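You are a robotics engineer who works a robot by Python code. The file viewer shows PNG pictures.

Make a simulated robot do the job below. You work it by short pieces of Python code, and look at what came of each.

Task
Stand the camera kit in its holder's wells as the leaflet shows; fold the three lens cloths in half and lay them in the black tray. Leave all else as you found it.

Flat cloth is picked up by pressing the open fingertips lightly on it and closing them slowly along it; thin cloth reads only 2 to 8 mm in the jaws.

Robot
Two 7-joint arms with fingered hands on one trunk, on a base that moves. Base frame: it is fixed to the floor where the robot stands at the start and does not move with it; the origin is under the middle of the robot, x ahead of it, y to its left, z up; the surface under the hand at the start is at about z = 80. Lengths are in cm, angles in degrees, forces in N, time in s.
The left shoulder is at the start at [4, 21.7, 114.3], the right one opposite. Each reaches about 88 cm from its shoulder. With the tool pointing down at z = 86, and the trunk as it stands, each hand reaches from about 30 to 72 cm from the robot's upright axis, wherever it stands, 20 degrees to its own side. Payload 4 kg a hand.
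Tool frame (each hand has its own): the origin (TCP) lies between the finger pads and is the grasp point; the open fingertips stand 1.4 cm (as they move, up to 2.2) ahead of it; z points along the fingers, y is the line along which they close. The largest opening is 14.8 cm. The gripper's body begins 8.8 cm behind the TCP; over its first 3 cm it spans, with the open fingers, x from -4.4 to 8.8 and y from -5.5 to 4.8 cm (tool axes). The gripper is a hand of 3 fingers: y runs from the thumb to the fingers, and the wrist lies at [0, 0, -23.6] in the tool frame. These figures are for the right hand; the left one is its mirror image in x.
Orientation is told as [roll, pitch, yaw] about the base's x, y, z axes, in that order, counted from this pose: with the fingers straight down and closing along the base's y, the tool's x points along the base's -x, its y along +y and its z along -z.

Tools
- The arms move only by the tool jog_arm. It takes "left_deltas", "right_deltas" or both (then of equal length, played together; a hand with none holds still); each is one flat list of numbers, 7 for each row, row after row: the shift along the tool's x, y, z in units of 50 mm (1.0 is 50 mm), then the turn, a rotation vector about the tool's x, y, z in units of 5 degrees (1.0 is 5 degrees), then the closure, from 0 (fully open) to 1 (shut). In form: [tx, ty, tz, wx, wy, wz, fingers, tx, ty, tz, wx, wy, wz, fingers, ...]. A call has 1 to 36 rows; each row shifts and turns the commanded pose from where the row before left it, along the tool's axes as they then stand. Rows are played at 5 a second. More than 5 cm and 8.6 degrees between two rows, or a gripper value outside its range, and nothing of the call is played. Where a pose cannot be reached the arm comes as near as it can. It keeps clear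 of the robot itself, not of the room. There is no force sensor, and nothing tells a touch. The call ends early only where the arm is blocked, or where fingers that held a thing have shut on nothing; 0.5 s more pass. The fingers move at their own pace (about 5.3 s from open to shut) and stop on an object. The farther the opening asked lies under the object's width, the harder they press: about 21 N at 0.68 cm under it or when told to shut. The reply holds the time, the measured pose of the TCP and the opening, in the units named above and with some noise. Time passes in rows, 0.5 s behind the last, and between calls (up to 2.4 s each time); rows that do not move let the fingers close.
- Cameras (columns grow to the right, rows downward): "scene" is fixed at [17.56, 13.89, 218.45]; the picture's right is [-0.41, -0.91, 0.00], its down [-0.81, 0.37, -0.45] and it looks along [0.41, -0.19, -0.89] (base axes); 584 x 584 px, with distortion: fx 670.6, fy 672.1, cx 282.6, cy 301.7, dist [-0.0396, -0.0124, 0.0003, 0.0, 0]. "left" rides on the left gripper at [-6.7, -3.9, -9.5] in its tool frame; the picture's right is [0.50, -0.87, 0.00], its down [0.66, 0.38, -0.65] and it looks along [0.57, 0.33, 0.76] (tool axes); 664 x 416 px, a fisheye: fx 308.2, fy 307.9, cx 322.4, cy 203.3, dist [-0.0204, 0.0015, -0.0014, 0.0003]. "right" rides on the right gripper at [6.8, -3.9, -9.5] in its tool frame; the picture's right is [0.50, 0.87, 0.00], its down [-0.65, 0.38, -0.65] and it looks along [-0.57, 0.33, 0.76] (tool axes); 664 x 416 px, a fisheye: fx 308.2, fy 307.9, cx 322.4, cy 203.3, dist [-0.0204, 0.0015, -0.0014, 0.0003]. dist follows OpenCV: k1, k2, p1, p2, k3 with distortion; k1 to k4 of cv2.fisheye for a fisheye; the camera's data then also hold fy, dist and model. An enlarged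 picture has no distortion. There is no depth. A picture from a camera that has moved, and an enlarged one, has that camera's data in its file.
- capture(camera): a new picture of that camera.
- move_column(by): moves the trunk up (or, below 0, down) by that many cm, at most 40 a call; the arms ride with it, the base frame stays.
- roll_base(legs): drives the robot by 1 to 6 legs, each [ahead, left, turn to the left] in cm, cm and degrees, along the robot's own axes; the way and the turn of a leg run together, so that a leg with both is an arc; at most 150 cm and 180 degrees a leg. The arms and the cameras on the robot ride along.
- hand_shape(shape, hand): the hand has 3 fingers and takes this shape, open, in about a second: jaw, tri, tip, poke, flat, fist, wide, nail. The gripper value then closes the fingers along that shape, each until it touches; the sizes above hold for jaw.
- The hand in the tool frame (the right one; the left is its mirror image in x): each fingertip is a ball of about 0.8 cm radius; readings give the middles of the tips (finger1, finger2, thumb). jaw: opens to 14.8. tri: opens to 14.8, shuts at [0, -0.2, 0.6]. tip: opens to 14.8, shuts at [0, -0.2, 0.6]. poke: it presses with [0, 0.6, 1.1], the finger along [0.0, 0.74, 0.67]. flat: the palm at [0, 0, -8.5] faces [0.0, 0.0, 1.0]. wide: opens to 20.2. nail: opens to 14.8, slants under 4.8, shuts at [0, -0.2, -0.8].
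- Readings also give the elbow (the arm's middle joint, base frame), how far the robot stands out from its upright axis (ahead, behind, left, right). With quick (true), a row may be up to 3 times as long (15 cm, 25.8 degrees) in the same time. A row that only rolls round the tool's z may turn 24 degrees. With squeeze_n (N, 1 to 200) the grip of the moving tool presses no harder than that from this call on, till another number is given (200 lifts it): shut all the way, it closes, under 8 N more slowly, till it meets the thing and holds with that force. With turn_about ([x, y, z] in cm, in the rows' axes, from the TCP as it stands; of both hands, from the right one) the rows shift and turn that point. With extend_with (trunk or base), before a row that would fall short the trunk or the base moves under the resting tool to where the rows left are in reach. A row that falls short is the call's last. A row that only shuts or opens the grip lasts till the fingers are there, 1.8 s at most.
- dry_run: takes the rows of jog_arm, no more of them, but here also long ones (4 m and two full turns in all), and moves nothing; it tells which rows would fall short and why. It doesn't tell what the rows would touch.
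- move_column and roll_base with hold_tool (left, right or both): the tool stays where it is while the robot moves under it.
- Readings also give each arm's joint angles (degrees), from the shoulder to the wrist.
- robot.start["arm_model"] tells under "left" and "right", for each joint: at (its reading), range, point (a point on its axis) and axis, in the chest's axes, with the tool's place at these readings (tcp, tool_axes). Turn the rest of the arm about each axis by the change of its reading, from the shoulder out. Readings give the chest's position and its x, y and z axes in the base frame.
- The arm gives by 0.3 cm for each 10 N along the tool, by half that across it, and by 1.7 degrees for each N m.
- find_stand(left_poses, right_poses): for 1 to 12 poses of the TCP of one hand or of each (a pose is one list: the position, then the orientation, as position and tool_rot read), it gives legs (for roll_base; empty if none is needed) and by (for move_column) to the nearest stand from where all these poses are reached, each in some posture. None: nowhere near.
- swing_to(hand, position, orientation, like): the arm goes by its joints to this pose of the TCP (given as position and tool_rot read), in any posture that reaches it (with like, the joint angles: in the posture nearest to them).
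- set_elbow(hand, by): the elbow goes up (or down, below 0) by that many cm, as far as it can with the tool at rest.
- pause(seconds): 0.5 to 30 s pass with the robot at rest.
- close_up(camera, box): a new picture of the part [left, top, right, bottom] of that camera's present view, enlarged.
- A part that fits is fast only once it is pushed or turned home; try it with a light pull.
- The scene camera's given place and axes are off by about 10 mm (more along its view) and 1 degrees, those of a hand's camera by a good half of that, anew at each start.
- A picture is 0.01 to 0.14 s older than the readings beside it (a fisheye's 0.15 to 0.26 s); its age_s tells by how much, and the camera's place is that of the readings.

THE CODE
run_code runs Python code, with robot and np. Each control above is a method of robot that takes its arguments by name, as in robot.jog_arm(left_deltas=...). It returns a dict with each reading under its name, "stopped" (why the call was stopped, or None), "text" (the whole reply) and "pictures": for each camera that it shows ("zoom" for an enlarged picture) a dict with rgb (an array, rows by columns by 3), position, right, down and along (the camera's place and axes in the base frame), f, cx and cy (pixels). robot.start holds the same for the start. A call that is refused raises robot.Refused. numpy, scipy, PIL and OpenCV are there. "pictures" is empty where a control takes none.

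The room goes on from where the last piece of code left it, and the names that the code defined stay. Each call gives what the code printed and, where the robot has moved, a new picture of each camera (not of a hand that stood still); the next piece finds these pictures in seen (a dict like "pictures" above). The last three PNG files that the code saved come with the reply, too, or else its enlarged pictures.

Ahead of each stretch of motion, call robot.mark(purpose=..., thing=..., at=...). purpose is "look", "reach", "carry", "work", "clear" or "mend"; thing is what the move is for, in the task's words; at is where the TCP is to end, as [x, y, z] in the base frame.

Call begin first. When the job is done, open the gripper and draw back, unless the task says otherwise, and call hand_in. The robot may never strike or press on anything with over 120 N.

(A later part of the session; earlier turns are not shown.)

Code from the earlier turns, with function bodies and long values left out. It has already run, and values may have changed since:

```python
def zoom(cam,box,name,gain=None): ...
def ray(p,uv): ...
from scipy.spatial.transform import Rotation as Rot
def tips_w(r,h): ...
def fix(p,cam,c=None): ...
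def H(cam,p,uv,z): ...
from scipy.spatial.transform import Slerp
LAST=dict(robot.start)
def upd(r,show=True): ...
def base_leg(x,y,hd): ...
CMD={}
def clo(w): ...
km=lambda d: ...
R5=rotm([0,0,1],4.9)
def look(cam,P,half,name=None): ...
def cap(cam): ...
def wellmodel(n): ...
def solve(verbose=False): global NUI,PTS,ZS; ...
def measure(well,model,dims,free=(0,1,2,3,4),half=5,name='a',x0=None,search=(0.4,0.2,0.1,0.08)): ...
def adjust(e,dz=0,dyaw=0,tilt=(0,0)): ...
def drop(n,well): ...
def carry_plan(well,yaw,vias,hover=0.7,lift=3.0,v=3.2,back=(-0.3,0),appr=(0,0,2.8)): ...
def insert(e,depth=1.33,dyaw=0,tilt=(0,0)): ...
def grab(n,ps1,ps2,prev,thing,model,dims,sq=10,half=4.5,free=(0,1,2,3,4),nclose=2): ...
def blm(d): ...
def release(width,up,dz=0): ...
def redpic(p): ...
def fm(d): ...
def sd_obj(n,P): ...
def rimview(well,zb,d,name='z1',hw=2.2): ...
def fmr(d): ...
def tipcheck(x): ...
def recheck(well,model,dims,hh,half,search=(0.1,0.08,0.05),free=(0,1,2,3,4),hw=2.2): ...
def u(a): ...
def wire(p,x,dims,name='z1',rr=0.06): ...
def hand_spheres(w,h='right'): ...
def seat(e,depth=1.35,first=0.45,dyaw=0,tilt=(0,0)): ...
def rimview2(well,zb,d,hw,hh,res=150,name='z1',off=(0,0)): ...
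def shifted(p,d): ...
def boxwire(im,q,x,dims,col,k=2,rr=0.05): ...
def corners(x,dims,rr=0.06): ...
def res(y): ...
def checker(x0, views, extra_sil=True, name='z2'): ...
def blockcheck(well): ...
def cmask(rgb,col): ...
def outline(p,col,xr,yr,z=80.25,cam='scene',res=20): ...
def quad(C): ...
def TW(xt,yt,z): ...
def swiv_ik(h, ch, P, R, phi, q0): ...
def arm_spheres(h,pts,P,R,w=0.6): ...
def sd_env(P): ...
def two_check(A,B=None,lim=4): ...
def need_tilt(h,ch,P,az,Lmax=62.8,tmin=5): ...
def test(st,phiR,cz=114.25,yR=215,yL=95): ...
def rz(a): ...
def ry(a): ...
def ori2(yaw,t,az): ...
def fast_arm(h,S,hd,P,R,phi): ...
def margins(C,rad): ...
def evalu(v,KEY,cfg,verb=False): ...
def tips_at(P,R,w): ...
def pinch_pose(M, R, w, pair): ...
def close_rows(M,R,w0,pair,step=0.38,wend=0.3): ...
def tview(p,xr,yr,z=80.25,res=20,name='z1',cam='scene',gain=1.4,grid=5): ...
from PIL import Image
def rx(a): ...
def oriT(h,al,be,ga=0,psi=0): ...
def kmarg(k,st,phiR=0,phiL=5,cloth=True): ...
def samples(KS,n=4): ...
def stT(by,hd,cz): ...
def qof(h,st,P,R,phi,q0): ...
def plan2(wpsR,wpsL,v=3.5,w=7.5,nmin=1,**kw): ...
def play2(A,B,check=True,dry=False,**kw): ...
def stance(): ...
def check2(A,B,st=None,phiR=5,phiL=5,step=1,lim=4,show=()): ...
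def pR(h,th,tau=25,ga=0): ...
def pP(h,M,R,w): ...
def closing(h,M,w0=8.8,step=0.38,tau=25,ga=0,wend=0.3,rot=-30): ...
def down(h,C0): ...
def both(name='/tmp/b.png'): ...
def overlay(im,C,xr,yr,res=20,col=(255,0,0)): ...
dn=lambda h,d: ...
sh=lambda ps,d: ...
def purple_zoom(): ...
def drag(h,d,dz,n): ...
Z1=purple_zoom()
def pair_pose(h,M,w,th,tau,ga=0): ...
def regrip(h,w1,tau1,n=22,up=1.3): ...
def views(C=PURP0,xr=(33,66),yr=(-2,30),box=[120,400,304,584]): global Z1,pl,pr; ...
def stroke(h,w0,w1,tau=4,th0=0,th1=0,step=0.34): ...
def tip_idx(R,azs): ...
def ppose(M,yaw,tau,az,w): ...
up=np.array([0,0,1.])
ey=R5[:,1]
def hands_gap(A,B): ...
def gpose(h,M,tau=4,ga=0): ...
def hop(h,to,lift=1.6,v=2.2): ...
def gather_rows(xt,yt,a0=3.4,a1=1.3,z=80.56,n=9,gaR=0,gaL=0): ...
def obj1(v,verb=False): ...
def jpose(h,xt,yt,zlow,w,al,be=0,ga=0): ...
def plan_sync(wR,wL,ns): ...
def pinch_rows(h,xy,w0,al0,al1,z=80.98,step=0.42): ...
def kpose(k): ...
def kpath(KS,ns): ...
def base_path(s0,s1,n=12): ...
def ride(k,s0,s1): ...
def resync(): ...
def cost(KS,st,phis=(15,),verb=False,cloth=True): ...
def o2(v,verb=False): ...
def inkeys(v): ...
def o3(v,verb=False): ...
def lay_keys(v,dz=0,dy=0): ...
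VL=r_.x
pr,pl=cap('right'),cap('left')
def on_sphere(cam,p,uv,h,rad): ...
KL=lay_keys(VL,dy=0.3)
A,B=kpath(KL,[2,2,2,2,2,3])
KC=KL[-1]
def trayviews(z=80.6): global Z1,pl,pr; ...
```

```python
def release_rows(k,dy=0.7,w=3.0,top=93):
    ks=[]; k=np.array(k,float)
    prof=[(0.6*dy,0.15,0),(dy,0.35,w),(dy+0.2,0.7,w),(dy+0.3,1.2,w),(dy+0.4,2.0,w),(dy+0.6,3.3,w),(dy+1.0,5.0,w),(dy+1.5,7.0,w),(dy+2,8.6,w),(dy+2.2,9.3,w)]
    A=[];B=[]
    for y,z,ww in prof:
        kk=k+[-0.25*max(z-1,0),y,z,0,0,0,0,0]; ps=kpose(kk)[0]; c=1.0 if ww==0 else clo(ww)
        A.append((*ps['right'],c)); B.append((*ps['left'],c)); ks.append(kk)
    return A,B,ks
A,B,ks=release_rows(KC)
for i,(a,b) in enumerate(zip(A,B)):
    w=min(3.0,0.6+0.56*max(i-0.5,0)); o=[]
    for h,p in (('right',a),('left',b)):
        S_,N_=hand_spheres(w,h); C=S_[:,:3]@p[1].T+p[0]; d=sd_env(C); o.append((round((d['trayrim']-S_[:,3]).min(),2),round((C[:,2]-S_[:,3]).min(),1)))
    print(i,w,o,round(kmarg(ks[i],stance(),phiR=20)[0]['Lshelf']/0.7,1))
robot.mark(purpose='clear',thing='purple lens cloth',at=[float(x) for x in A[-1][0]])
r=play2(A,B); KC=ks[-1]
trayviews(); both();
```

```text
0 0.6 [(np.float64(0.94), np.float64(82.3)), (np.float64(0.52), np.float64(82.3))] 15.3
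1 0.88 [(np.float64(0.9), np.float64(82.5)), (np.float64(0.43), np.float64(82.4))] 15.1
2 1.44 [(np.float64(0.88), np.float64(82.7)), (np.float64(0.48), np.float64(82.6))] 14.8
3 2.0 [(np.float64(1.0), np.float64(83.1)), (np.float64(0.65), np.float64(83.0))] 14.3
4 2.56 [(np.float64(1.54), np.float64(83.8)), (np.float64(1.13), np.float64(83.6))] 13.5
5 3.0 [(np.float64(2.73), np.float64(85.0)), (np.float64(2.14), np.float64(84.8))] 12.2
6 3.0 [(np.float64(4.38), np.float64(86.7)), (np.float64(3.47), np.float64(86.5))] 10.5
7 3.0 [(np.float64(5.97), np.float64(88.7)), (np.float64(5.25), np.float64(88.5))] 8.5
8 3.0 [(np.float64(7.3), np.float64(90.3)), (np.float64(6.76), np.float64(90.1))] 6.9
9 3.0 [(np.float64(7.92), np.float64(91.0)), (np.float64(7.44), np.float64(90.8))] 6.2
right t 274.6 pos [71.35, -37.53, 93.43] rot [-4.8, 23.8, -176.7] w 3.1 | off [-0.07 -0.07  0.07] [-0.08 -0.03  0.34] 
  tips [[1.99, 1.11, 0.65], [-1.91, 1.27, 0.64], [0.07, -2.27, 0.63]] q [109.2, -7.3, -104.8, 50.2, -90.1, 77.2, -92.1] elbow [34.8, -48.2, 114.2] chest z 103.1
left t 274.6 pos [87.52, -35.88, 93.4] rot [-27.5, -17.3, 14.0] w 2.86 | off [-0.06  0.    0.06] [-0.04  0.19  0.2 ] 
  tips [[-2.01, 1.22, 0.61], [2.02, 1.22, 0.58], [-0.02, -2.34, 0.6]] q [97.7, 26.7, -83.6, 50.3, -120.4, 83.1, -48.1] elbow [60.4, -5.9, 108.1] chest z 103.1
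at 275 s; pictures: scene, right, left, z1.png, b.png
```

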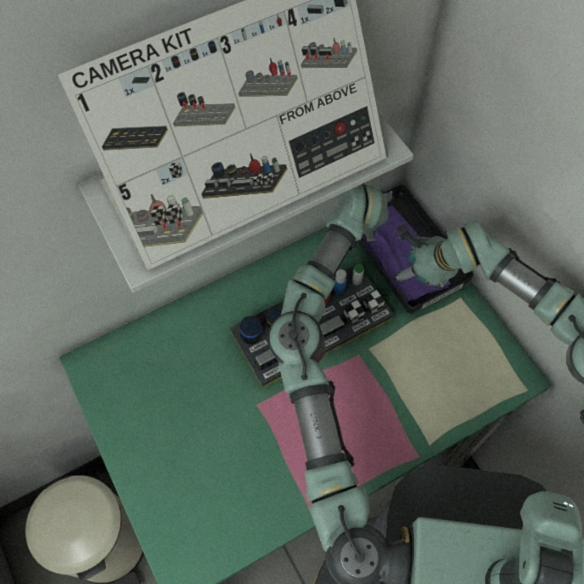

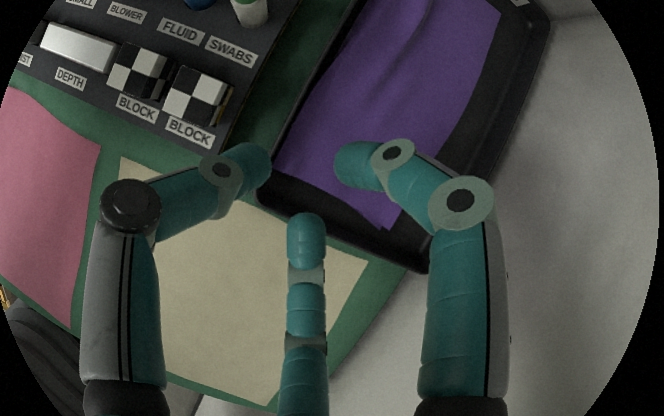

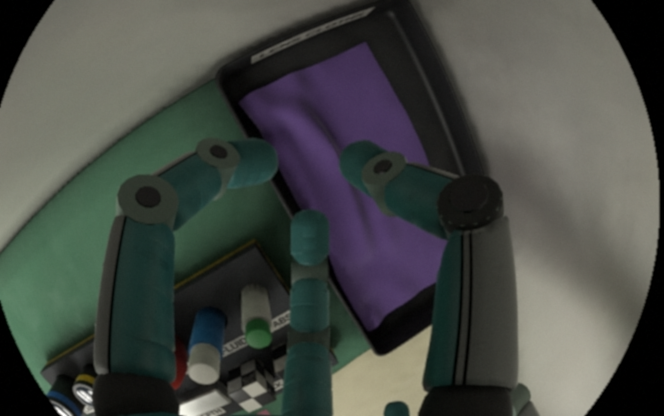

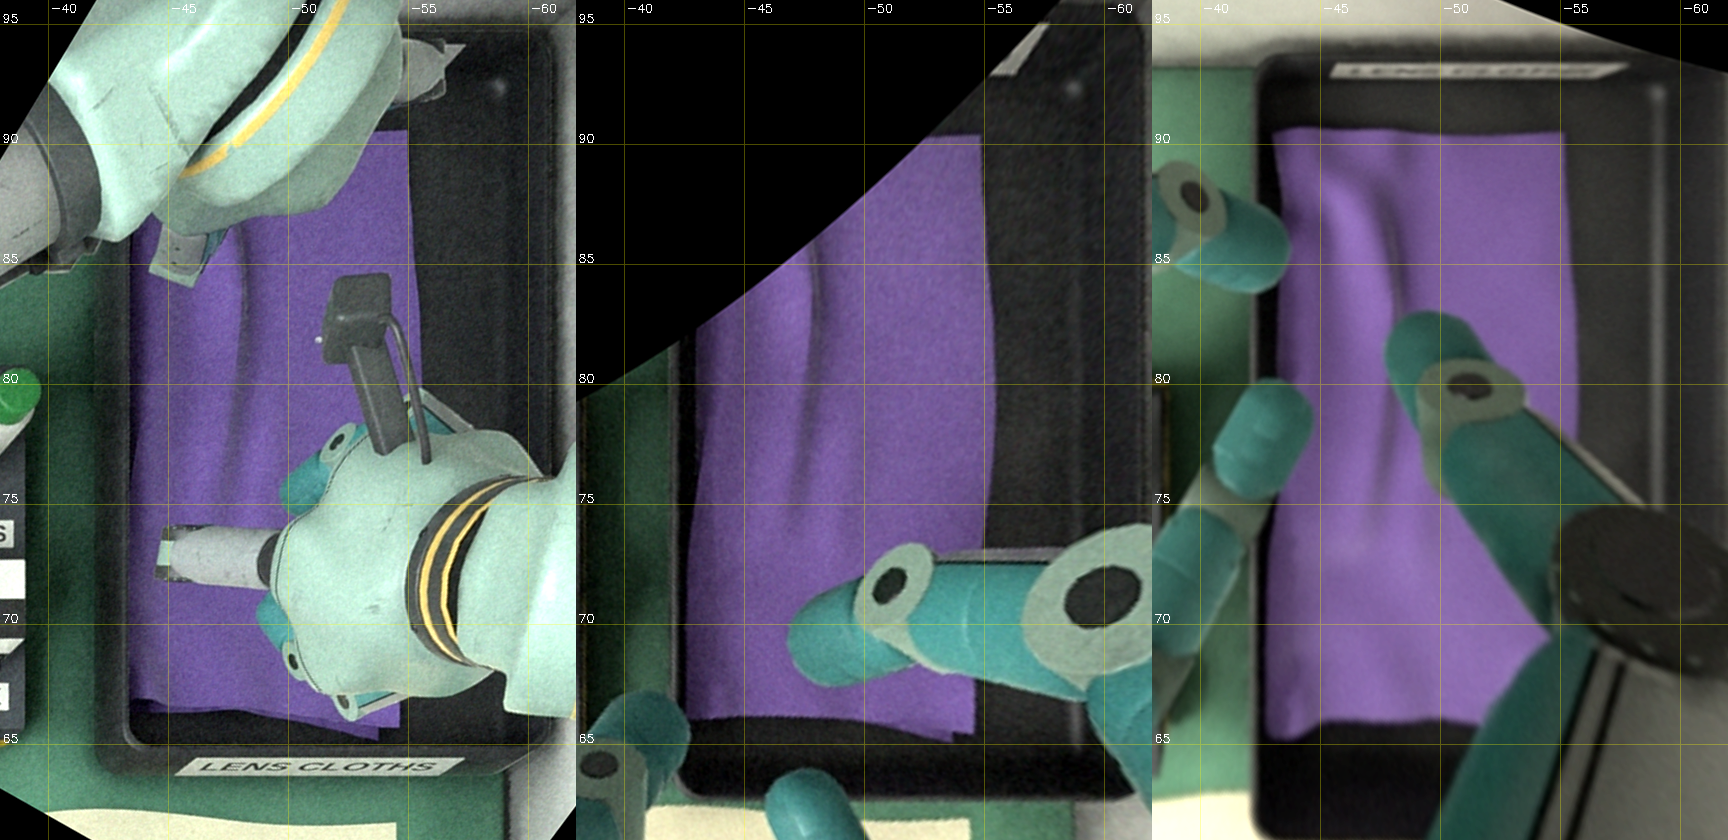

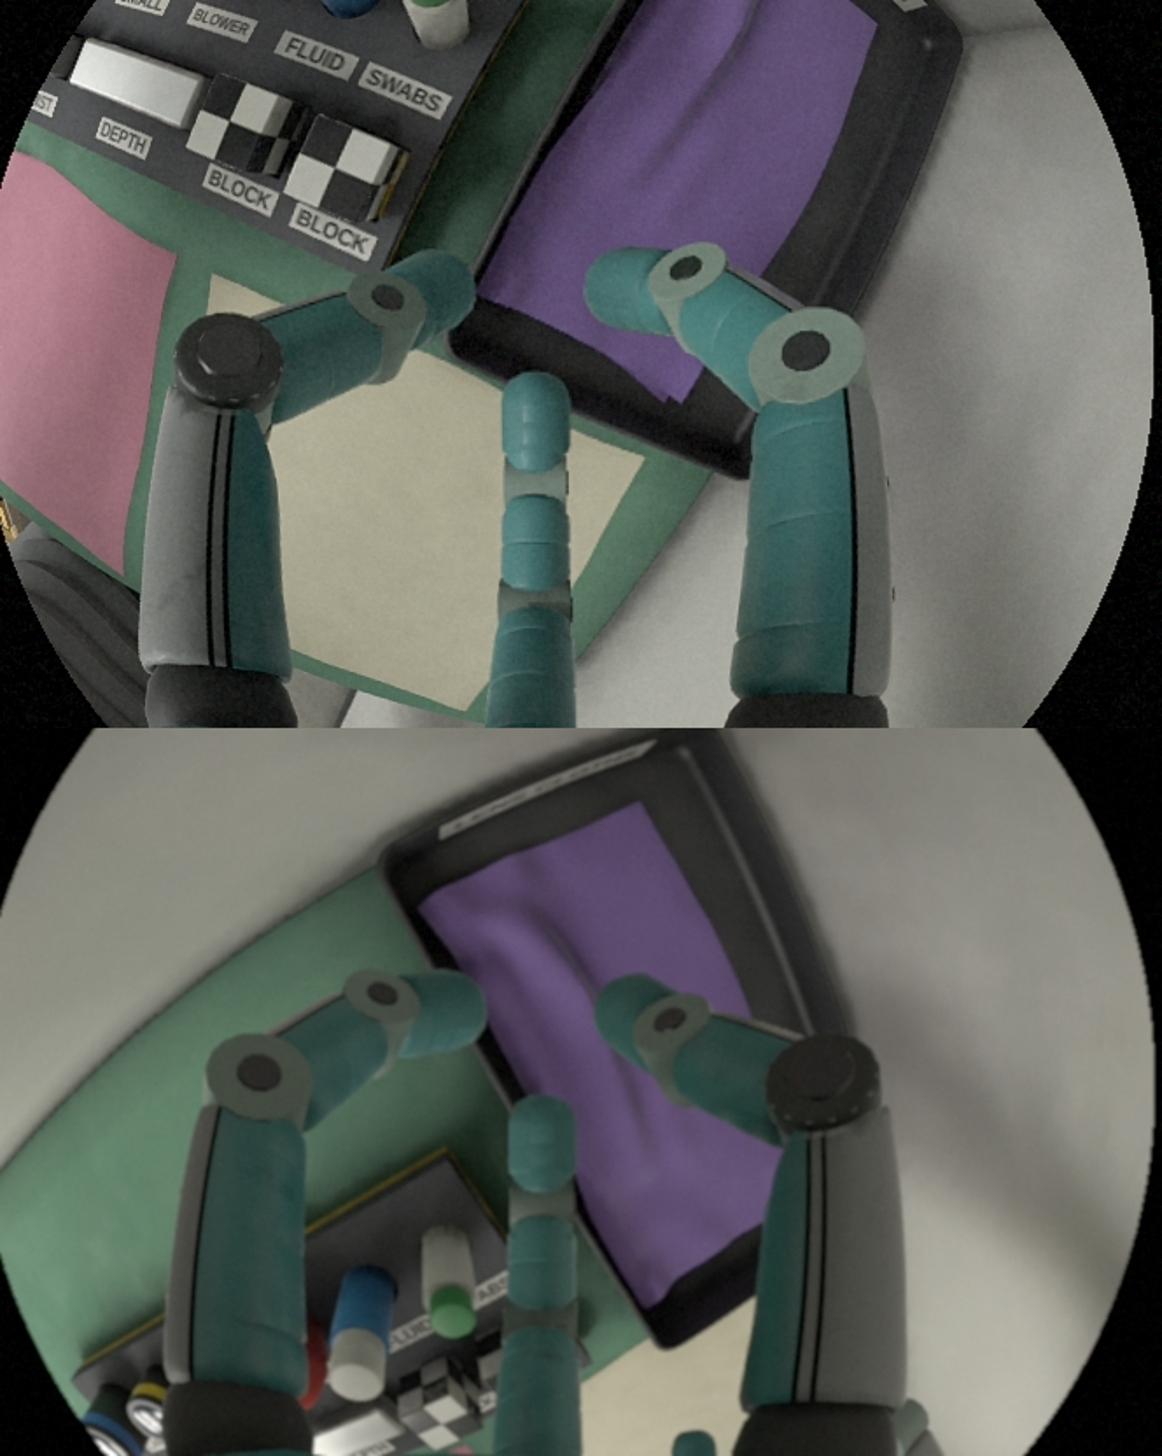

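```python
def to_stance(p,s0,s1):
    Rd=rz(s1[2]-s0[2]); return (np.r_[s1[:2],0]+Rd@(p[0]-np.r_[s0[:2],0])+[0,0,s1[3]-s0[3]],Rd@p[1],p[2])
SN=stance(); SP=(0,-16,-12,SN[3])
GAf,GBf=gather_rows(57.5,-14.6,a0=4,a1=1.25,gaR=-20,gaL=15); GAn,GBn=gather_rows(41,-13.8,a0=4,a1=1.25,gaR=-20,gaL=15)
for nm,(A,B) in dict(far=(GAf,GBf),near=(GAn,GBn),pinch=([jpose('right',41.1,-13.8,81,5.4,6)],[jpose('left',57.3,-14.6,81,5.4,6)])).items():
    print(nm); check2(A,B,st=SP,phiR=15,step=3 if len(A)>1 else 1)
HRs=(TW(54.5,-21,91.5),GAf[0][1],0.0); HLs=(TW(52.5,-0.5,91.5),GBf[0][1],0.0)
HRt,HLt=to_stance(HRs,SP,SN),to_stance(HLs,SP,SN); print(HRt[0]@R5,HLt[0]@R5,CMD['right'][0]@R5,CMD['left'][0]@R5)
def slerp(Ra,Rb,t): return Slerp([0,1],Rot.from_matrix(np.array([Ra,Rb])))(t).as_matrix()
wR=[(TW(64.5,-43,94.5),slerp(CMD['right'][1],HRt[1],0.25),0.6),(TW(60.5,-42,93.5),slerp(CMD['right'][1],HRt[1],0.7),0.3),HRt]
wL=[(TW(79,-36,95.5),slerp(CMD['left'][1],HLt[1],0.2),0.6),(TW(69,-25.5,95),slerp(CMD['left'][1],HLt[1],0.65),0.3),HLt]
A,B=plan_sync(wR,wL,[5,6,6]); print('way'); check2(A,B,phiR=15,phiL=0)
for s in base_path(SN,SP,6):
    a,b=to_stance(HRt,SN,s),to_stance(HLt,SN,s); check2([a],[b],st=s,phiR=10)
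```

```text
far
9 qR [  97.  -12. -102.   49. -112.  107.  -62.] eR [ 36.  -35.5 107.1] qL [  97.   44.  -97.   96. -122.  111.  -43.] eL [ 41.   21.1 106.3]
rows 10 {'R:holder': (4.0, 'f30.0', 0), 'arms': (0.7, 'f270.0', 'f270.0', 9)} [(11, 9, array([  97.,  -12., -102.,   49., -112.,  107.,  -62.])), (42, 0, array([  97.,   48.,  -98.,   97., -122.,  111.,  -45.]))]
near
9 qR [ 102.    3. -100.  102. -110.   99.  -21.] eR [ 35.  -44.7 110.3] qL [ 100.   51.  -98.  134. -119.  108.  -11.] eL [ 38.5  25.  107.2]
rows 10 {'R:rightwall': (3.3, 'elbow', 0), 'arms': (0.7, 'f270.0', 'f270.0', 9)} [(26, 9, array([ 102.,    3., -100.,  102., -110.,   99.,  -21.])), (9, 0, array([ 101.,   56., -100.,  135., -119.,  108.,  -15.]))]
pinch
0 qR [ 101.   -7.  -99.   95. -113.   94.  -34.] eR [ 35.7 -38.6 110. ] qL [  96.   36.  -96.   93. -123.  104.  -48.] eL [ 43.2  15.9 106.4]
rows 1 {'L:holder': (3.0, 'f30.1', 0), 'arms': (2.4, 'cam', 'palm', 0)} [(16, 0, array([ 101.,   -7.,  -99.,   95., -113.,   94.,  -34.])), (41, 0, array([  96.,   36.,  -96.,   93., -123.,  104.,  -48.]))]
[ 59.28 -40.53  91.5 ] [ 64.34 -20.56  91.5 ] [ 67.96 -43.43  93.36] [ 84.19 -43.23  93.34]
way
16 qR [ 105.  -17.  -97.   39. -116.  121.  -73.] eR [ 37.1 -42.7 111.9] qL [ 108.   52.  -94.  102. -123.  127.  -53.] eL [ 59.2  10.2 110.7]
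rows 17 {'R:rightwall': (1.9, 'elbow', 3), 'arms': (2.7, 'cam', 'neck', 0), 'L:shelf': (2.0, 'wrist', 6), 'L:parts': (2.3, 'f30.0', 8)} [(6, 16, array([ 105.,  -17.,  -97.,   39., -116.,  121.,  -73.])), (37, 16, array([ 108.,   52.,  -94.,  102., -123.,  127.,  -53.]))]
0 qR [ 104.  -17.  -92.   39. -122.  124.  -74.] eR [ 37.2 -42.8 111.3] qL [ 113.   51. -102.  102. -116.  120.  -50.] eL [ 58.7  10.3 112.6]
rows 1 {'arms': (3.9, 'f270.0', 'f270.0', 0)} [(6, 0, array([ 104.,  -17.,  -92.,   39., -122.,  124.,  -74.])), (42, 0, array([ 113.,   51., -102.,  102., -116.,  120.,  -50.]))]
0 qR [ 104.  -17.  -92.   39. -122.  124.  -74.] eR [ 37.1 -40.9 111.3] qL [ 113.   51. -102.  102. -116.  120.  -50.] eL [ 55.4  13.3 112.6]
rows 1 {'arms': (3.9, 'f270.0', 'f270.0', 0)} [(6, 0, array([ 104.,  -17.,  -92.,   39., -122.,  124.,  -74.])), (42, 0, array([ 113.,   51., -102.,  102., -116.,  120.,  -50.]))]
0 qR [ 104.  -17.  -92.   39. -122.  124.  -74.] eR [ 36.8 -39.1 111.3] qL [ 113.   51. -102.  102. -116.  120.  -50.] eL [ 52.1  16.1 112.6]
rows 1 {'arms': (3.9, 'f270.0', 'f270.0', 0)} [(6, 0, array([ 104.,  -17.,  -92.,   39., -122.,  124.,  -74.])), (42, 0, array([ 113.,   51., -102.,  102., -116.,  120.,  -50.]))]
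0 qR [ 104.  -17.  -92.   39. -122.  124.  -74.] eR [ 36.5 -37.2 111.3] qL [ 113.   51. -102.  102. -116.  120.  -50.] eL [ 48.5  18.7 112.6]
rows 1 {'arms': (3.9, 'f270.0', 'f270.0', 0)} [(6, 0, array([ 104.,  -17.,  -92.,   39., -122.,  124.,  -74.])), (42, 0, array([ 113.,   51., -102.,  102., -116.,  120.,  -50.]))]
0 qR [ 104.  -17.  -92.   39. -122.  124.  -74.] eR [ 36.  -35.4 111.3] qL [ 113.   51. -102.  102. -116.  120.  -50.] eL [ 44.8  21.1 112.6]
rows 1 {'arms': (3.9, 'f270.0', 'f270.0', 0)} [(6, 0, array([ 104.,  -17.,  -92.,   39., -122.,  124.,  -74.])), (42, 0, array([ 113.,   51., -102.,  102., -116.,  120.,  -50.]))]
0 qR [ 104.  -17.  -92.   39. -122.  124.  -74.] eR [ 35.5 -33.6 111.3] qL [ 113.   51. -102.  102. -116.  120.  -50.] eL [ 41.   23.3 112.6]
rows 1 {'arms': (3.9, 'f270.0', 'f270.0', 0)} [(6, 0, array([ 104.,  -17.,  -92.,   39., -122.,  124.,  -74.])), (42, 0, array([ 113.,   51., -102.,  102., -116.,  120.,  -50.]))]
0 qR [ 104.  -17.  -92.   39. -122.  124.  -74.] eR [ 34.8 -31.9 111.3] qL [ 113.   51. -102.  102. -116.  120.  -50.] eL [ 37.   25.3 112.6]
rows 1 {'arms': (3.9, 'f270.0', 'f270.0', 0)} [(6, 0, array([ 104.,  -17.,  -92.,   39., -122.,  124.,  -74.])), (42, 0, array([ 113.,   51., -102.,  102., -116.,  120.,  -50.]))]
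at 275 s; pictures: none, as the robot has not moved
```

```python
SP=(-1.5,-15,-12,SN[3])
wR[0]=(TW(65,-41.8,94.3),)+wR[0][1:]; wR[1]=(TW(60.5,-41,93.5),)+wR[1][1:]
A,B=plan_sync(wR,wL,[5,6,7]); check2(A,B,phiR=15,phiL=0)
robot.mark(purpose='reach',thing='pink lens cloth',at=[float(x) for x in GAf[0][0]])
r=play2(A,B)
if not r['stopped']:
    leg=base_leg(*SP[:3]); print(leg)
    r=upd(robot.roll_base(legs=[leg]),False); print(r['stopped'],LAST['time'],LAST['robot x, y, heading'],LAST['chest position']); resync()
pr,pl=cap('right'),cap('left'); Z1=robot.close_up(camera='scene',box=[245,340,430,525])['pictures']['zoom']
xr,yr=(33,66),(-30,2)
Image.fromarray(np.hstack([tview(p,xr,yr,cam=c,name=None,gain=g) for p,c,g in ((Z1,'scene',1.4),(pr,'right',1.2),(pl,'left',1.1))])).save('/tmp/z1.png')
```

```text
17 qR [ 105.  -17.  -97.   39. -116.  121.  -73.] eR [ 37.1 -42.6 111.9] qL [ 108.   52.  -94.  102. -123.  127.  -53.] eL [ 59.2  10.2 110.7]
rows 18 {'R:rightwall': (2.4, 'elbow', 0), 'arms': (2.3, 'cam', 'palm', 3), 'L:shelf': (2.0, 'wrist', 6), 'L:parts': (2.3, 'f30.0', 8)} [(6, 17, array([ 105.,  -17.,  -97.,   39., -116.,  121.,  -73.])), (37, 17, array([ 108.,   52.,  -94.,  102., -123.,  127.,  -53.]))]
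right t 279.4 pos [62.51, -35.39, 91.58] rot [3.9, 0.3, 145.1] w 14.78 | off [-0.02 -0.08  0.08] [-0.09 -0.3  -0.1 ] 
  tips [[7.1, 4.12, 0.62], [-7.13, 4.2, 0.59], [0.01, -8.25, 0.57]] q [113.4, -17.6, -116.8, 42.2, -87.1, 107.9, -68.3] elbow [35.9, -41.8, 115.5] chest z 103.09
left t 279.4 pos [65.8, -15.06, 91.5] rot [3.8, 0.0, 0.2] w 14.8 | off [-0.07 -0.07 -0.  ] [-0.2 -0.   0. ] 
  tips [[-7.15, 4.08, 0.64], [7.1, 4.09, 0.57], [0.01, -8.2, 0.64]] q [111.9, 51.2, -99.1, 102.2, -118.2, 122.5, -49.9] elbow [58.6, 10.4, 112.1] chest z 103.09
[-10.971542308296856, -3.2623841905218844, 19.8]
None 281.3 [-1.31, -15.04, -12.8] [-1.05, -14.9, 103.1]
at 281 s; pictures: scene, right, left, z1.png
```

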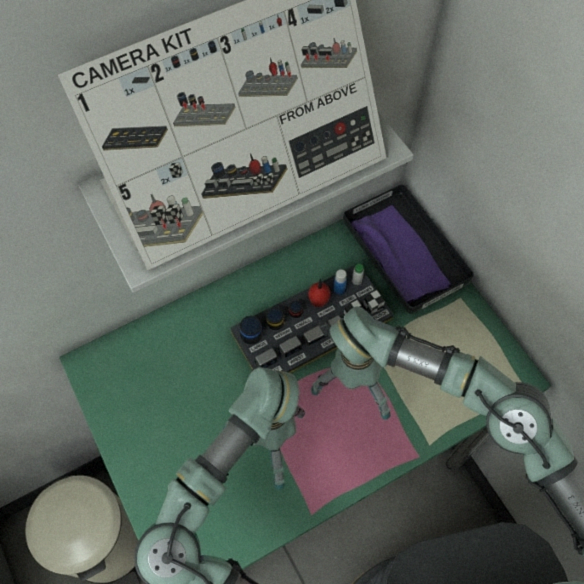

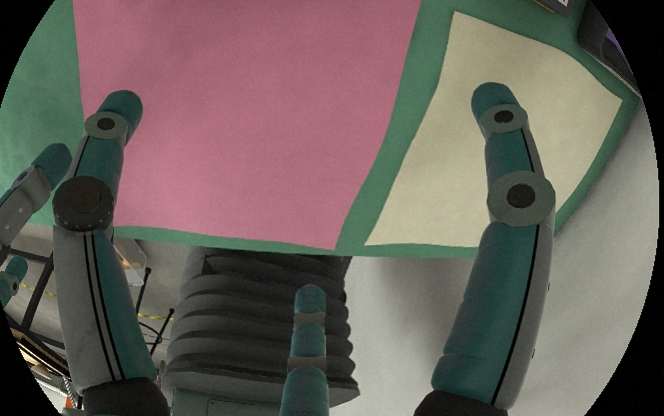

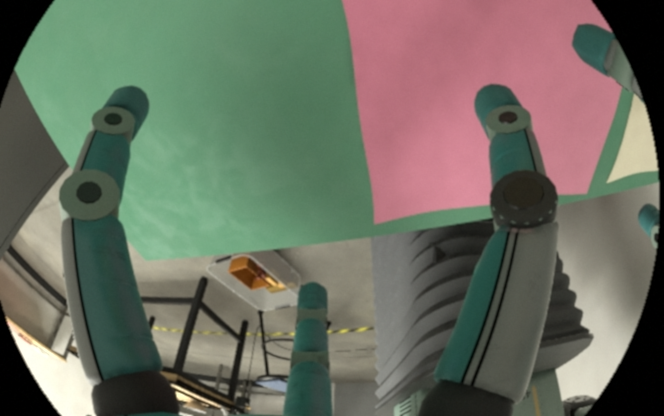

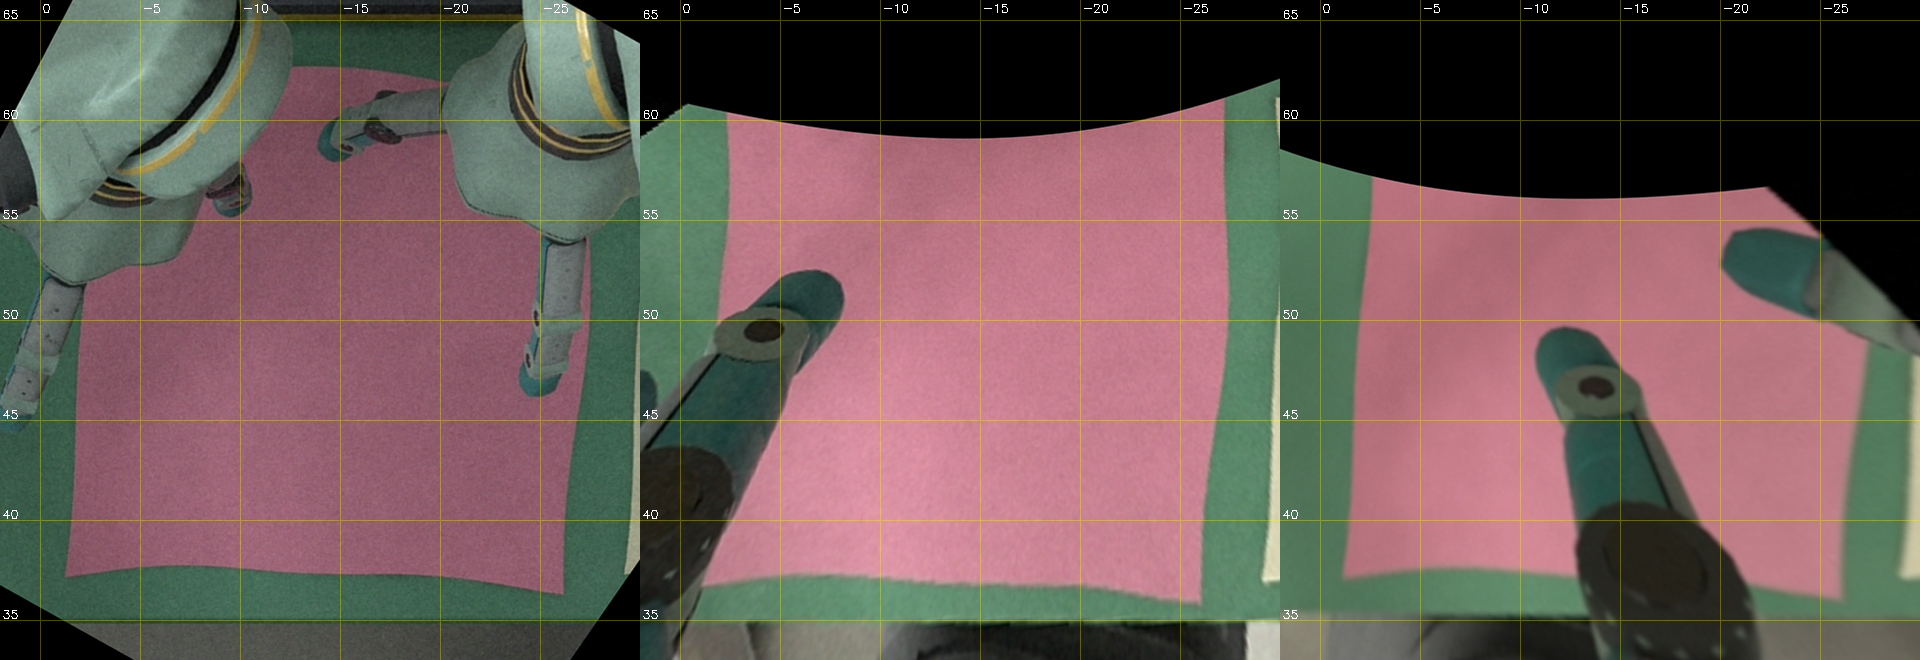

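```python
PINK0=np.array([TW(x,y,0)[:2] for x,y in np.vstack([np.linspace(a,b,60) for a,b in [((37.15,-1.3),(62.2,-2.2)),((62.2,-2.2),(61.3,-27.2)),((61.3,-27.2),(36.3,-26.1)),((36.3,-26.1),(37.15,-1.3))]])])
GA,GB=gather_rows(57.2,-14.7,a0=4.1,a1=1.25,z=80.58,n=12,gaR=-20,gaL=15)
wR=[(GA[0][0]+3*up,GA[0][1],0),(GA[0][0]+0.5*up,None,0),(GA[0][0],None,0)]
wL=[(GB[0][0]+3*up,GB[0][1],0),(GB[0][0]+0.5*up,None,0),(GB[0][0],None,0)]
A,B=plan_sync(wR,wL,[4,2,1]); A+=GA; B+=GB; check2(A,B,phiR=25,step=3)
robot.mark(purpose='work',thing='pink lens cloth',at=[float(x) for x in A[-1][0]])
r=play2(A,B)
for h in('right','left'): print(h,(tips_w(LAST,h)@R5).round(2))
PV=dict(C=PINK0,xr=(33,66),yr=(-30,2),box=[245,340,430,525]); views(**PV)
```

```text
rows 20 {'arms': (1.2, 'f270.0', 'f270.0', 18)} [(9, 0, array([ 107.,  -14., -107.,   43., -102.,  112.,  -69.])), (42, 6, array([  97.,   47.,  -98.,   95., -122.,  111.,  -46.]))]
right t 285.8 pos [56.41, -19.01, 81.94] rot [3.6, 0.2, 164.6] w 14.78 | off [ 0.16 -0.14  0.19] [ 0.33 -0.3  -0.4 ] 
  tips [[7.1, 4.12, 0.62], [-7.13, 4.2, 0.59], [0.01, -8.25, 0.57]] q [103.5, -13.9, -118.2, 45.5, -90.0, 97.0, -63.5] elbow [33.5, -33.4, 109.9] chest z 103.1
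left t 285.8 pos [55.49, -0.85, 81.92] rot [3.6, 0.0, 20.2] w 14.8 | off [0.13 0.02 0.17] [-0.38 -0.14  0.2 ] 
  tips [[-7.15, 4.08, 0.64], [7.1, 4.09, 0.57], [0.01, -8.2, 0.64]] q [98.1, 42.6, -98.0, 93.1, -120.7, 110.4, -43.0] elbow [40.1, 21.0, 106.8] chest z 103.1
right [[ 59.8  -30.12  81.6 ]
 [ 46.43 -25.25  81.59]
 [ 57.44 -16.07  80.85]]
left [[ 61.03   0.27  81.54]
 [ 47.28  -3.49  81.61]
 [ 57.35 -13.44  80.77]]
at 286 s; pictures: scene, right, left, z1.png
```

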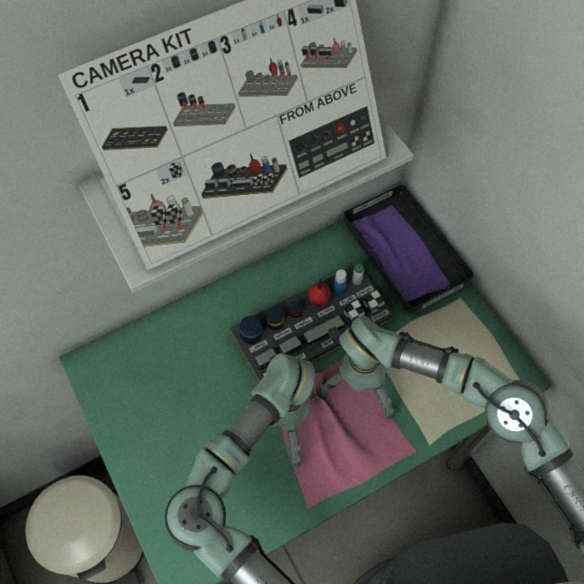

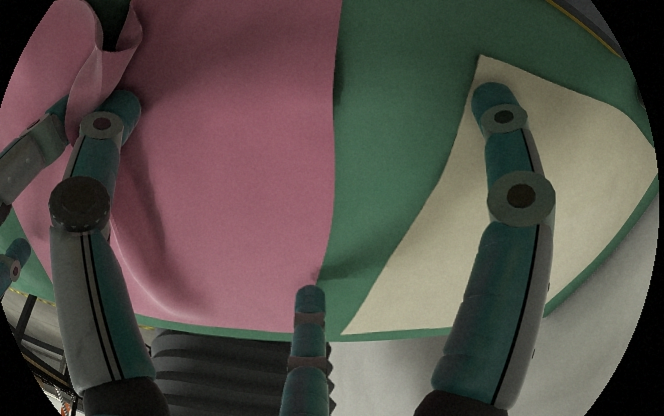

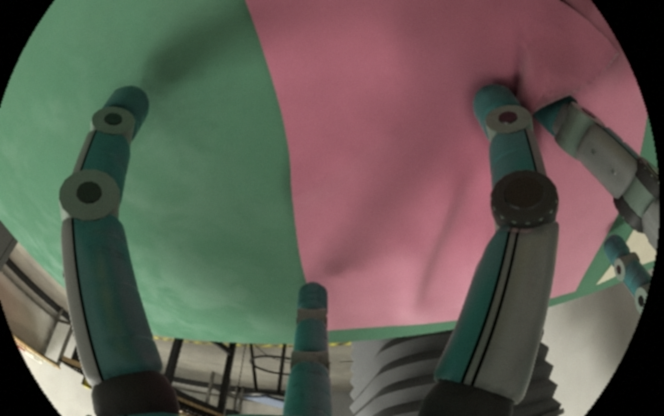

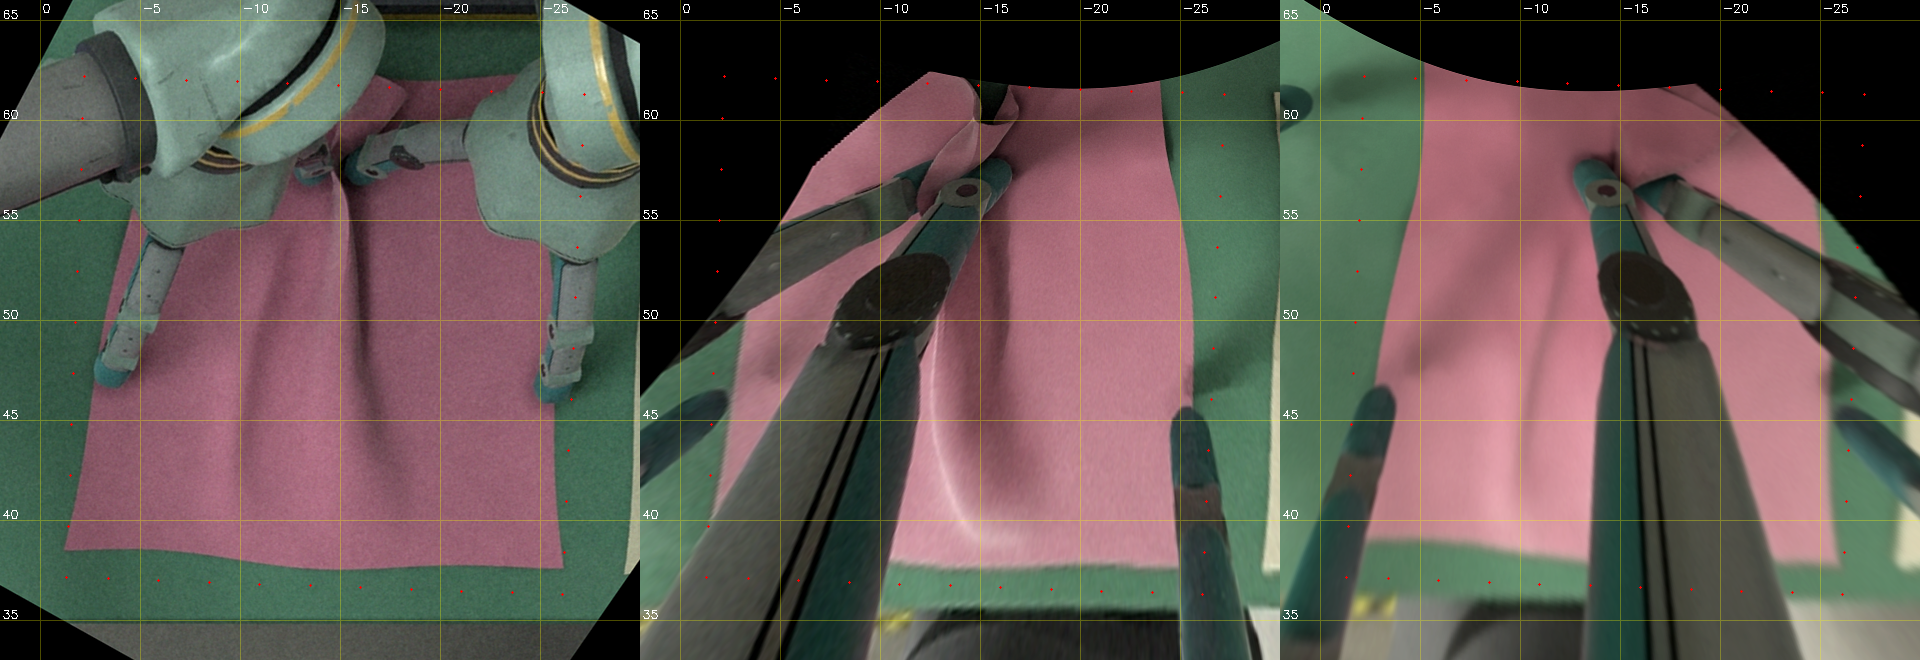

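```python
GA,GB=gather_rows(42.3,-13.8,a0=3.6,a1=1.25,z=80.58,n=10,gaR=-20,gaL=15)
def hop_wps(h,G):
    sg=1 if h=='left' else -1; P0=CMD[h][0]; d=G[0][0]-P0; d[2]=0
    return [(P0+0.9*up+sg*0.5*ey,None,0),(P0+2.0*up+0.5*d+sg*1.2*ey,None,0),(G[0][0]+1.4*up-0.04*d,None,0),(G[0][0],None,0)]
A,B=plan_sync(hop_wps('right',GA),hop_wps('left',GB),[1,4,4,2]); A+=GA; B+=GB; check2(A,B,phiR=20,step=2)
robot.mark(purpose='work',thing='pink lens cloth',at=[float(x) for x in A[-1][0]])
r=play2(A,B)
for h in('right','left'): print(h,(tips_w(LAST,h)@R5).round(2))
views(**PV)
```

```text
rows 22 {'arms': (1.2, 'f270.0', 'f270.0', 20)} [(10, 0, array([  99.,  -13., -106.,   44., -106.,  106.,  -66.])), (14, 10, array([ 100.,   55.,  -99.,  130., -119.,  109.,  -18.]))]
right t 290.9 pos [41.33, -19.37, 81.92] rot [3.6, 0.2, 164.6] w 14.78 | off [ 0.01 -0.13  0.17] [ 0.33 -0.3  -0.4 ] 
  tips [[7.1, 4.12, 0.62], [-7.13, 4.2, 0.59], [0.01, -8.25, 0.57]] q [111.0, 1.0, -111.6, 96.9, -94.9, 84.6, -23.6] elbow [31.9, -42.5, 115.3] chest z 103.1
left t 290.9 pos [40.57, -1.3, 81.9] rot [3.8, 0.1, 20.1] w 14.8 | off [ 0.14 -0.06  0.15] [-0.22  0.03  0.1 ] 
  tips [[-7.15, 4.08, 0.64], [7.1, 4.09, 0.57], [-0.04, -8.28, 0.62]] q [96.5, 49.9, -93.1, 127.8, -121.4, 113.0, -16.6] elbow [37.9, 25.0, 106.0] chest z 103.1
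right [[ 44.74 -29.19  81.58]
 [ 31.37 -24.32  81.57]
 [ 42.38 -15.15  80.83]]
left [[ 46.13   1.08  81.52]
 [ 32.38  -2.65  81.61]
 [ 42.5  -12.68  80.73]]
at 291 s; pictures: scene, right, left, z1.png
```

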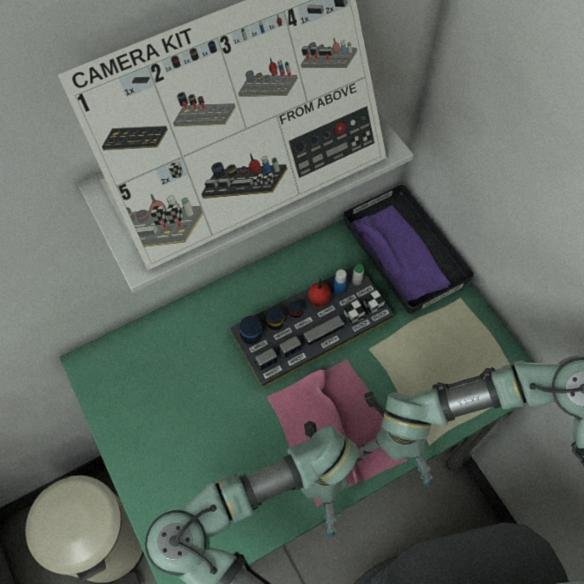

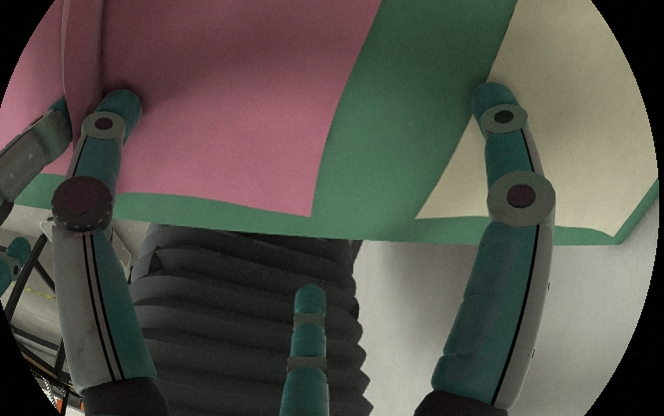

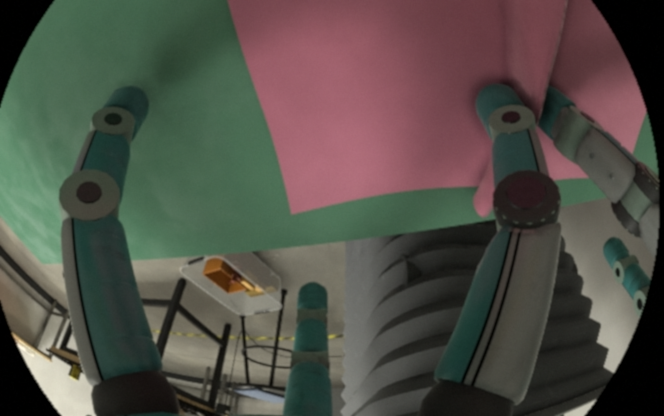

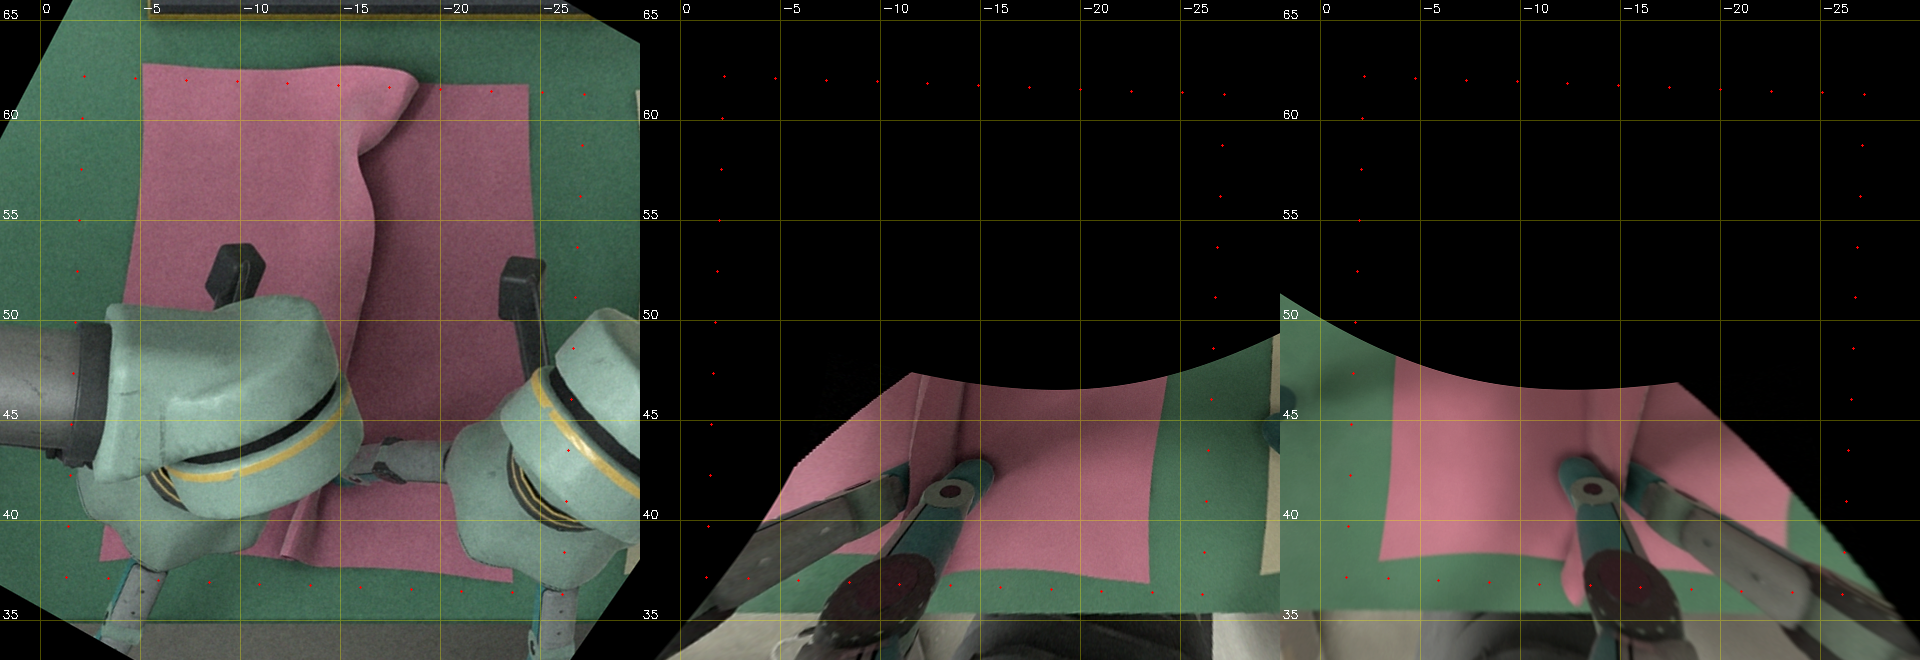

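```python
def jpose(h,xt,yt,zlow,w,al,be=0,ga=0):
    R=oriT(h,al,be,ga); t=tips_at(np.zeros(3),R,w)
    mid=(t[2]+(t[0]+t[1])/2)/2; P=TW(xt,yt,0)-mid; P[2]=zlow-t[:,2].min()
    return (P,R,clo(w))
def pinch_rows(h,xy,w0,al0,al1,z=80.98,step=0.45,ga=0):
    ws=list(np.arange(w0-step,1.2,-step))+[0.7]; ps=[]
    for i,w in enumerate(ws):
        al=al0+(al1-al0)*(i+1)/len(ws); P,R,c=jpose(h,*xy,z,w,al,ga=ga); ps.append((P,R,c if w>1 else clo(0.6)))
    P,R,c=jpose(h,*xy,z+0.03,0.3,al1,ga=ga); ps+=[(P,R,1.0)]*2
    return ps
PN,PF=(41.7,-13.7),(57.9,-14.95); GAM=-4; WP=6.2
JR=jpose('right',*PN,81.1,WP,6,ga=GAM); JL=jpose('left',*PF,81.1,WP,6,ga=GAM)
wR=[(CMD['right'][0]+1.6*up-0.9*ey,None,0.05),(TW(39.8,-22,85.5),slerp(CMD['right'][1],JR[1],0.4),0.26),(TW(40.8,-16.5,85.8),slerp(CMD['right'][1],JR[1],0.9),0.5),(JR[0]+2.7*up,JR[1],JR[2]),JR]
wL=[(CMD['left'][0]+1.6*up+0.7*ey+[0.5,0,0],None,0.05),(TW(52,-5.5,85.6),slerp(CMD['left'][1],JL[1],0.4),0.26),(TW(57.6,-12.3,85.9),slerp(CMD['left'][1],JL[1],0.9),0.5),(JL[0]+2.7*up,JL[1],JL[2]),JL]
A,B=plan_sync(wR,wL,[2,6,6,3,3]); mn=hands_gap(A,B); print(mn); check2(A,B,phiR=20,step=1,lim=3)
for a,b in list(zip(A,B))[::2]: print((tips_at(*a[:2],14.8*(1-a[2]))@R5).round(1).tolist(),(tips_at(*b[:2],14.8*(1-b[2]))@R5).round(1).tolist())
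```

```text
(1.9, 'cam', 'palm')
19 qR [ 104.   -7. -102.   91. -108.   89.  -33.] eR [ 33.7 -37.6 111.6] qL [  96.   34.  -96.   88. -123.  103.  -54.] eL [ 42.7  15.3 106.3]
rows 20 {'arms': (1.9, 'cam', 'palm', 14), 'L:holder': (2.1, 'f30.0', 19)} [(16, 19, array([ 104.,   -7., -102.,   91., -108.,   89.,  -33.])), (16, 0, array([ 101.,   51.,  -98.,  128., -118.,  109.,  -16.]))]
[[44.7, -29.5, 82.3], [31.6, -24.7, 82.3], [42.2, -15.8, 81.5]] [[32.6, -2.2, 82.3], [46.0, 1.5, 82.3], [42.4, -11.9, 81.5]]
[[44.5, -29.3, 83.6], [32.1, -25.0, 83.5], [42.0, -16.4, 82.8]] [[34.3, -2.0, 83.5], [47.0, 1.1, 83.6], [43.4, -11.4, 82.8]]
[[44.5, -28.3, 84.5], [32.8, -24.8, 84.2], [41.7, -16.4, 83.8]] [[38.9, -2.3, 84.3], [50.9, 0.1, 84.5], [47.0, -11.5, 83.8]]
[[44.4, -27.0, 85.1], [33.4, -24.2, 84.7], [41.4, -16.1, 84.5]] [[44.2, -2.8, 84.8], [55.4, -1.1, 85.2], [51.3, -11.6, 84.6]]
[[44.3, -25.4, 85.3], [34.2, -23.3, 84.8], [41.2, -15.6, 84.8]] [[47.9, -3.6, 84.9], [58.2, -2.6, 85.4], [53.9, -12.0, 84.9]]
[[44.4, -22.9, 85.5], [35.2, -21.4, 84.9], [41.1, -14.2, 85.0]] [[50.9, -6.1, 85.0], [60.2, -5.6, 85.6], [55.9, -13.9, 85.1]]
[[44.5, -20.2, 85.6], [36.3, -19.2, 84.9], [41.2, -12.6, 85.1]] [[53.2, -8.9, 85.0], [61.5, -9.0, 85.7], [57.3, -16.1, 85.2]]
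[[44.6, -18.2, 85.4], [37.3, -17.5, 84.7], [41.5, -11.4, 85.0]] [[54.2, -10.7, 84.8], [61.6, -11.1, 85.5], [57.6, -17.3, 85.1]]
[[44.8, -16.9, 84.5], [38.1, -16.4, 83.8], [41.9, -10.8, 84.2]] [[54.8, -11.8, 83.8], [61.5, -12.3, 84.5], [57.7, -17.9, 84.2]]
[[44.8, -16.9, 82.9], [38.1, -16.4, 82.2], [41.9, -10.8, 82.6]] [[54.8, -11.8, 82.2], [61.5, -12.3, 82.9], [57.7, -17.9, 82.5]]
at 291 s; pictures: none, as the robot has not moved
```

```python
robot.mark(purpose='reach',thing='pink lens cloth',at=[float(x) for x in JR[0]])
r=play2(A,B)
both();
```

```text
right t 296.1 pos [42.73, -11.12, 82.07] rot [0.1, 6.0, -179.4] w 6.22 | off [ 0.06 -0.06  0.02] [-0.1  -0.   -0.31] 
  tips [[3.42, 2.03, 0.6], [-3.44, 1.98, 0.57], [-0.01, -3.89, 0.6]] q [110.7, -8.3, -109.0, 91.9, -98.3, 80.1, -30.9] elbow [32.4, -36.5, 114.9] chest z 103.09
left t 296.1 pos [59.03, -9.02, 82.06] rot [0.0, -5.9, 1.0] w 6.16 | off [ 0.14 -0.04  0.01] [-0.   0.1  0.1] 
  tips [[-3.38, 2.05, 0.67], [3.42, 1.86, 0.55], [0.0, -3.89, 0.52]] q [97.4, 32.9, -97.3, 87.3, -121.1, 102.2, -53.9] elbow [42.2, 15.2, 107.0] chest z 103.09
at 296 s; pictures: scene, right, left, b.png
```

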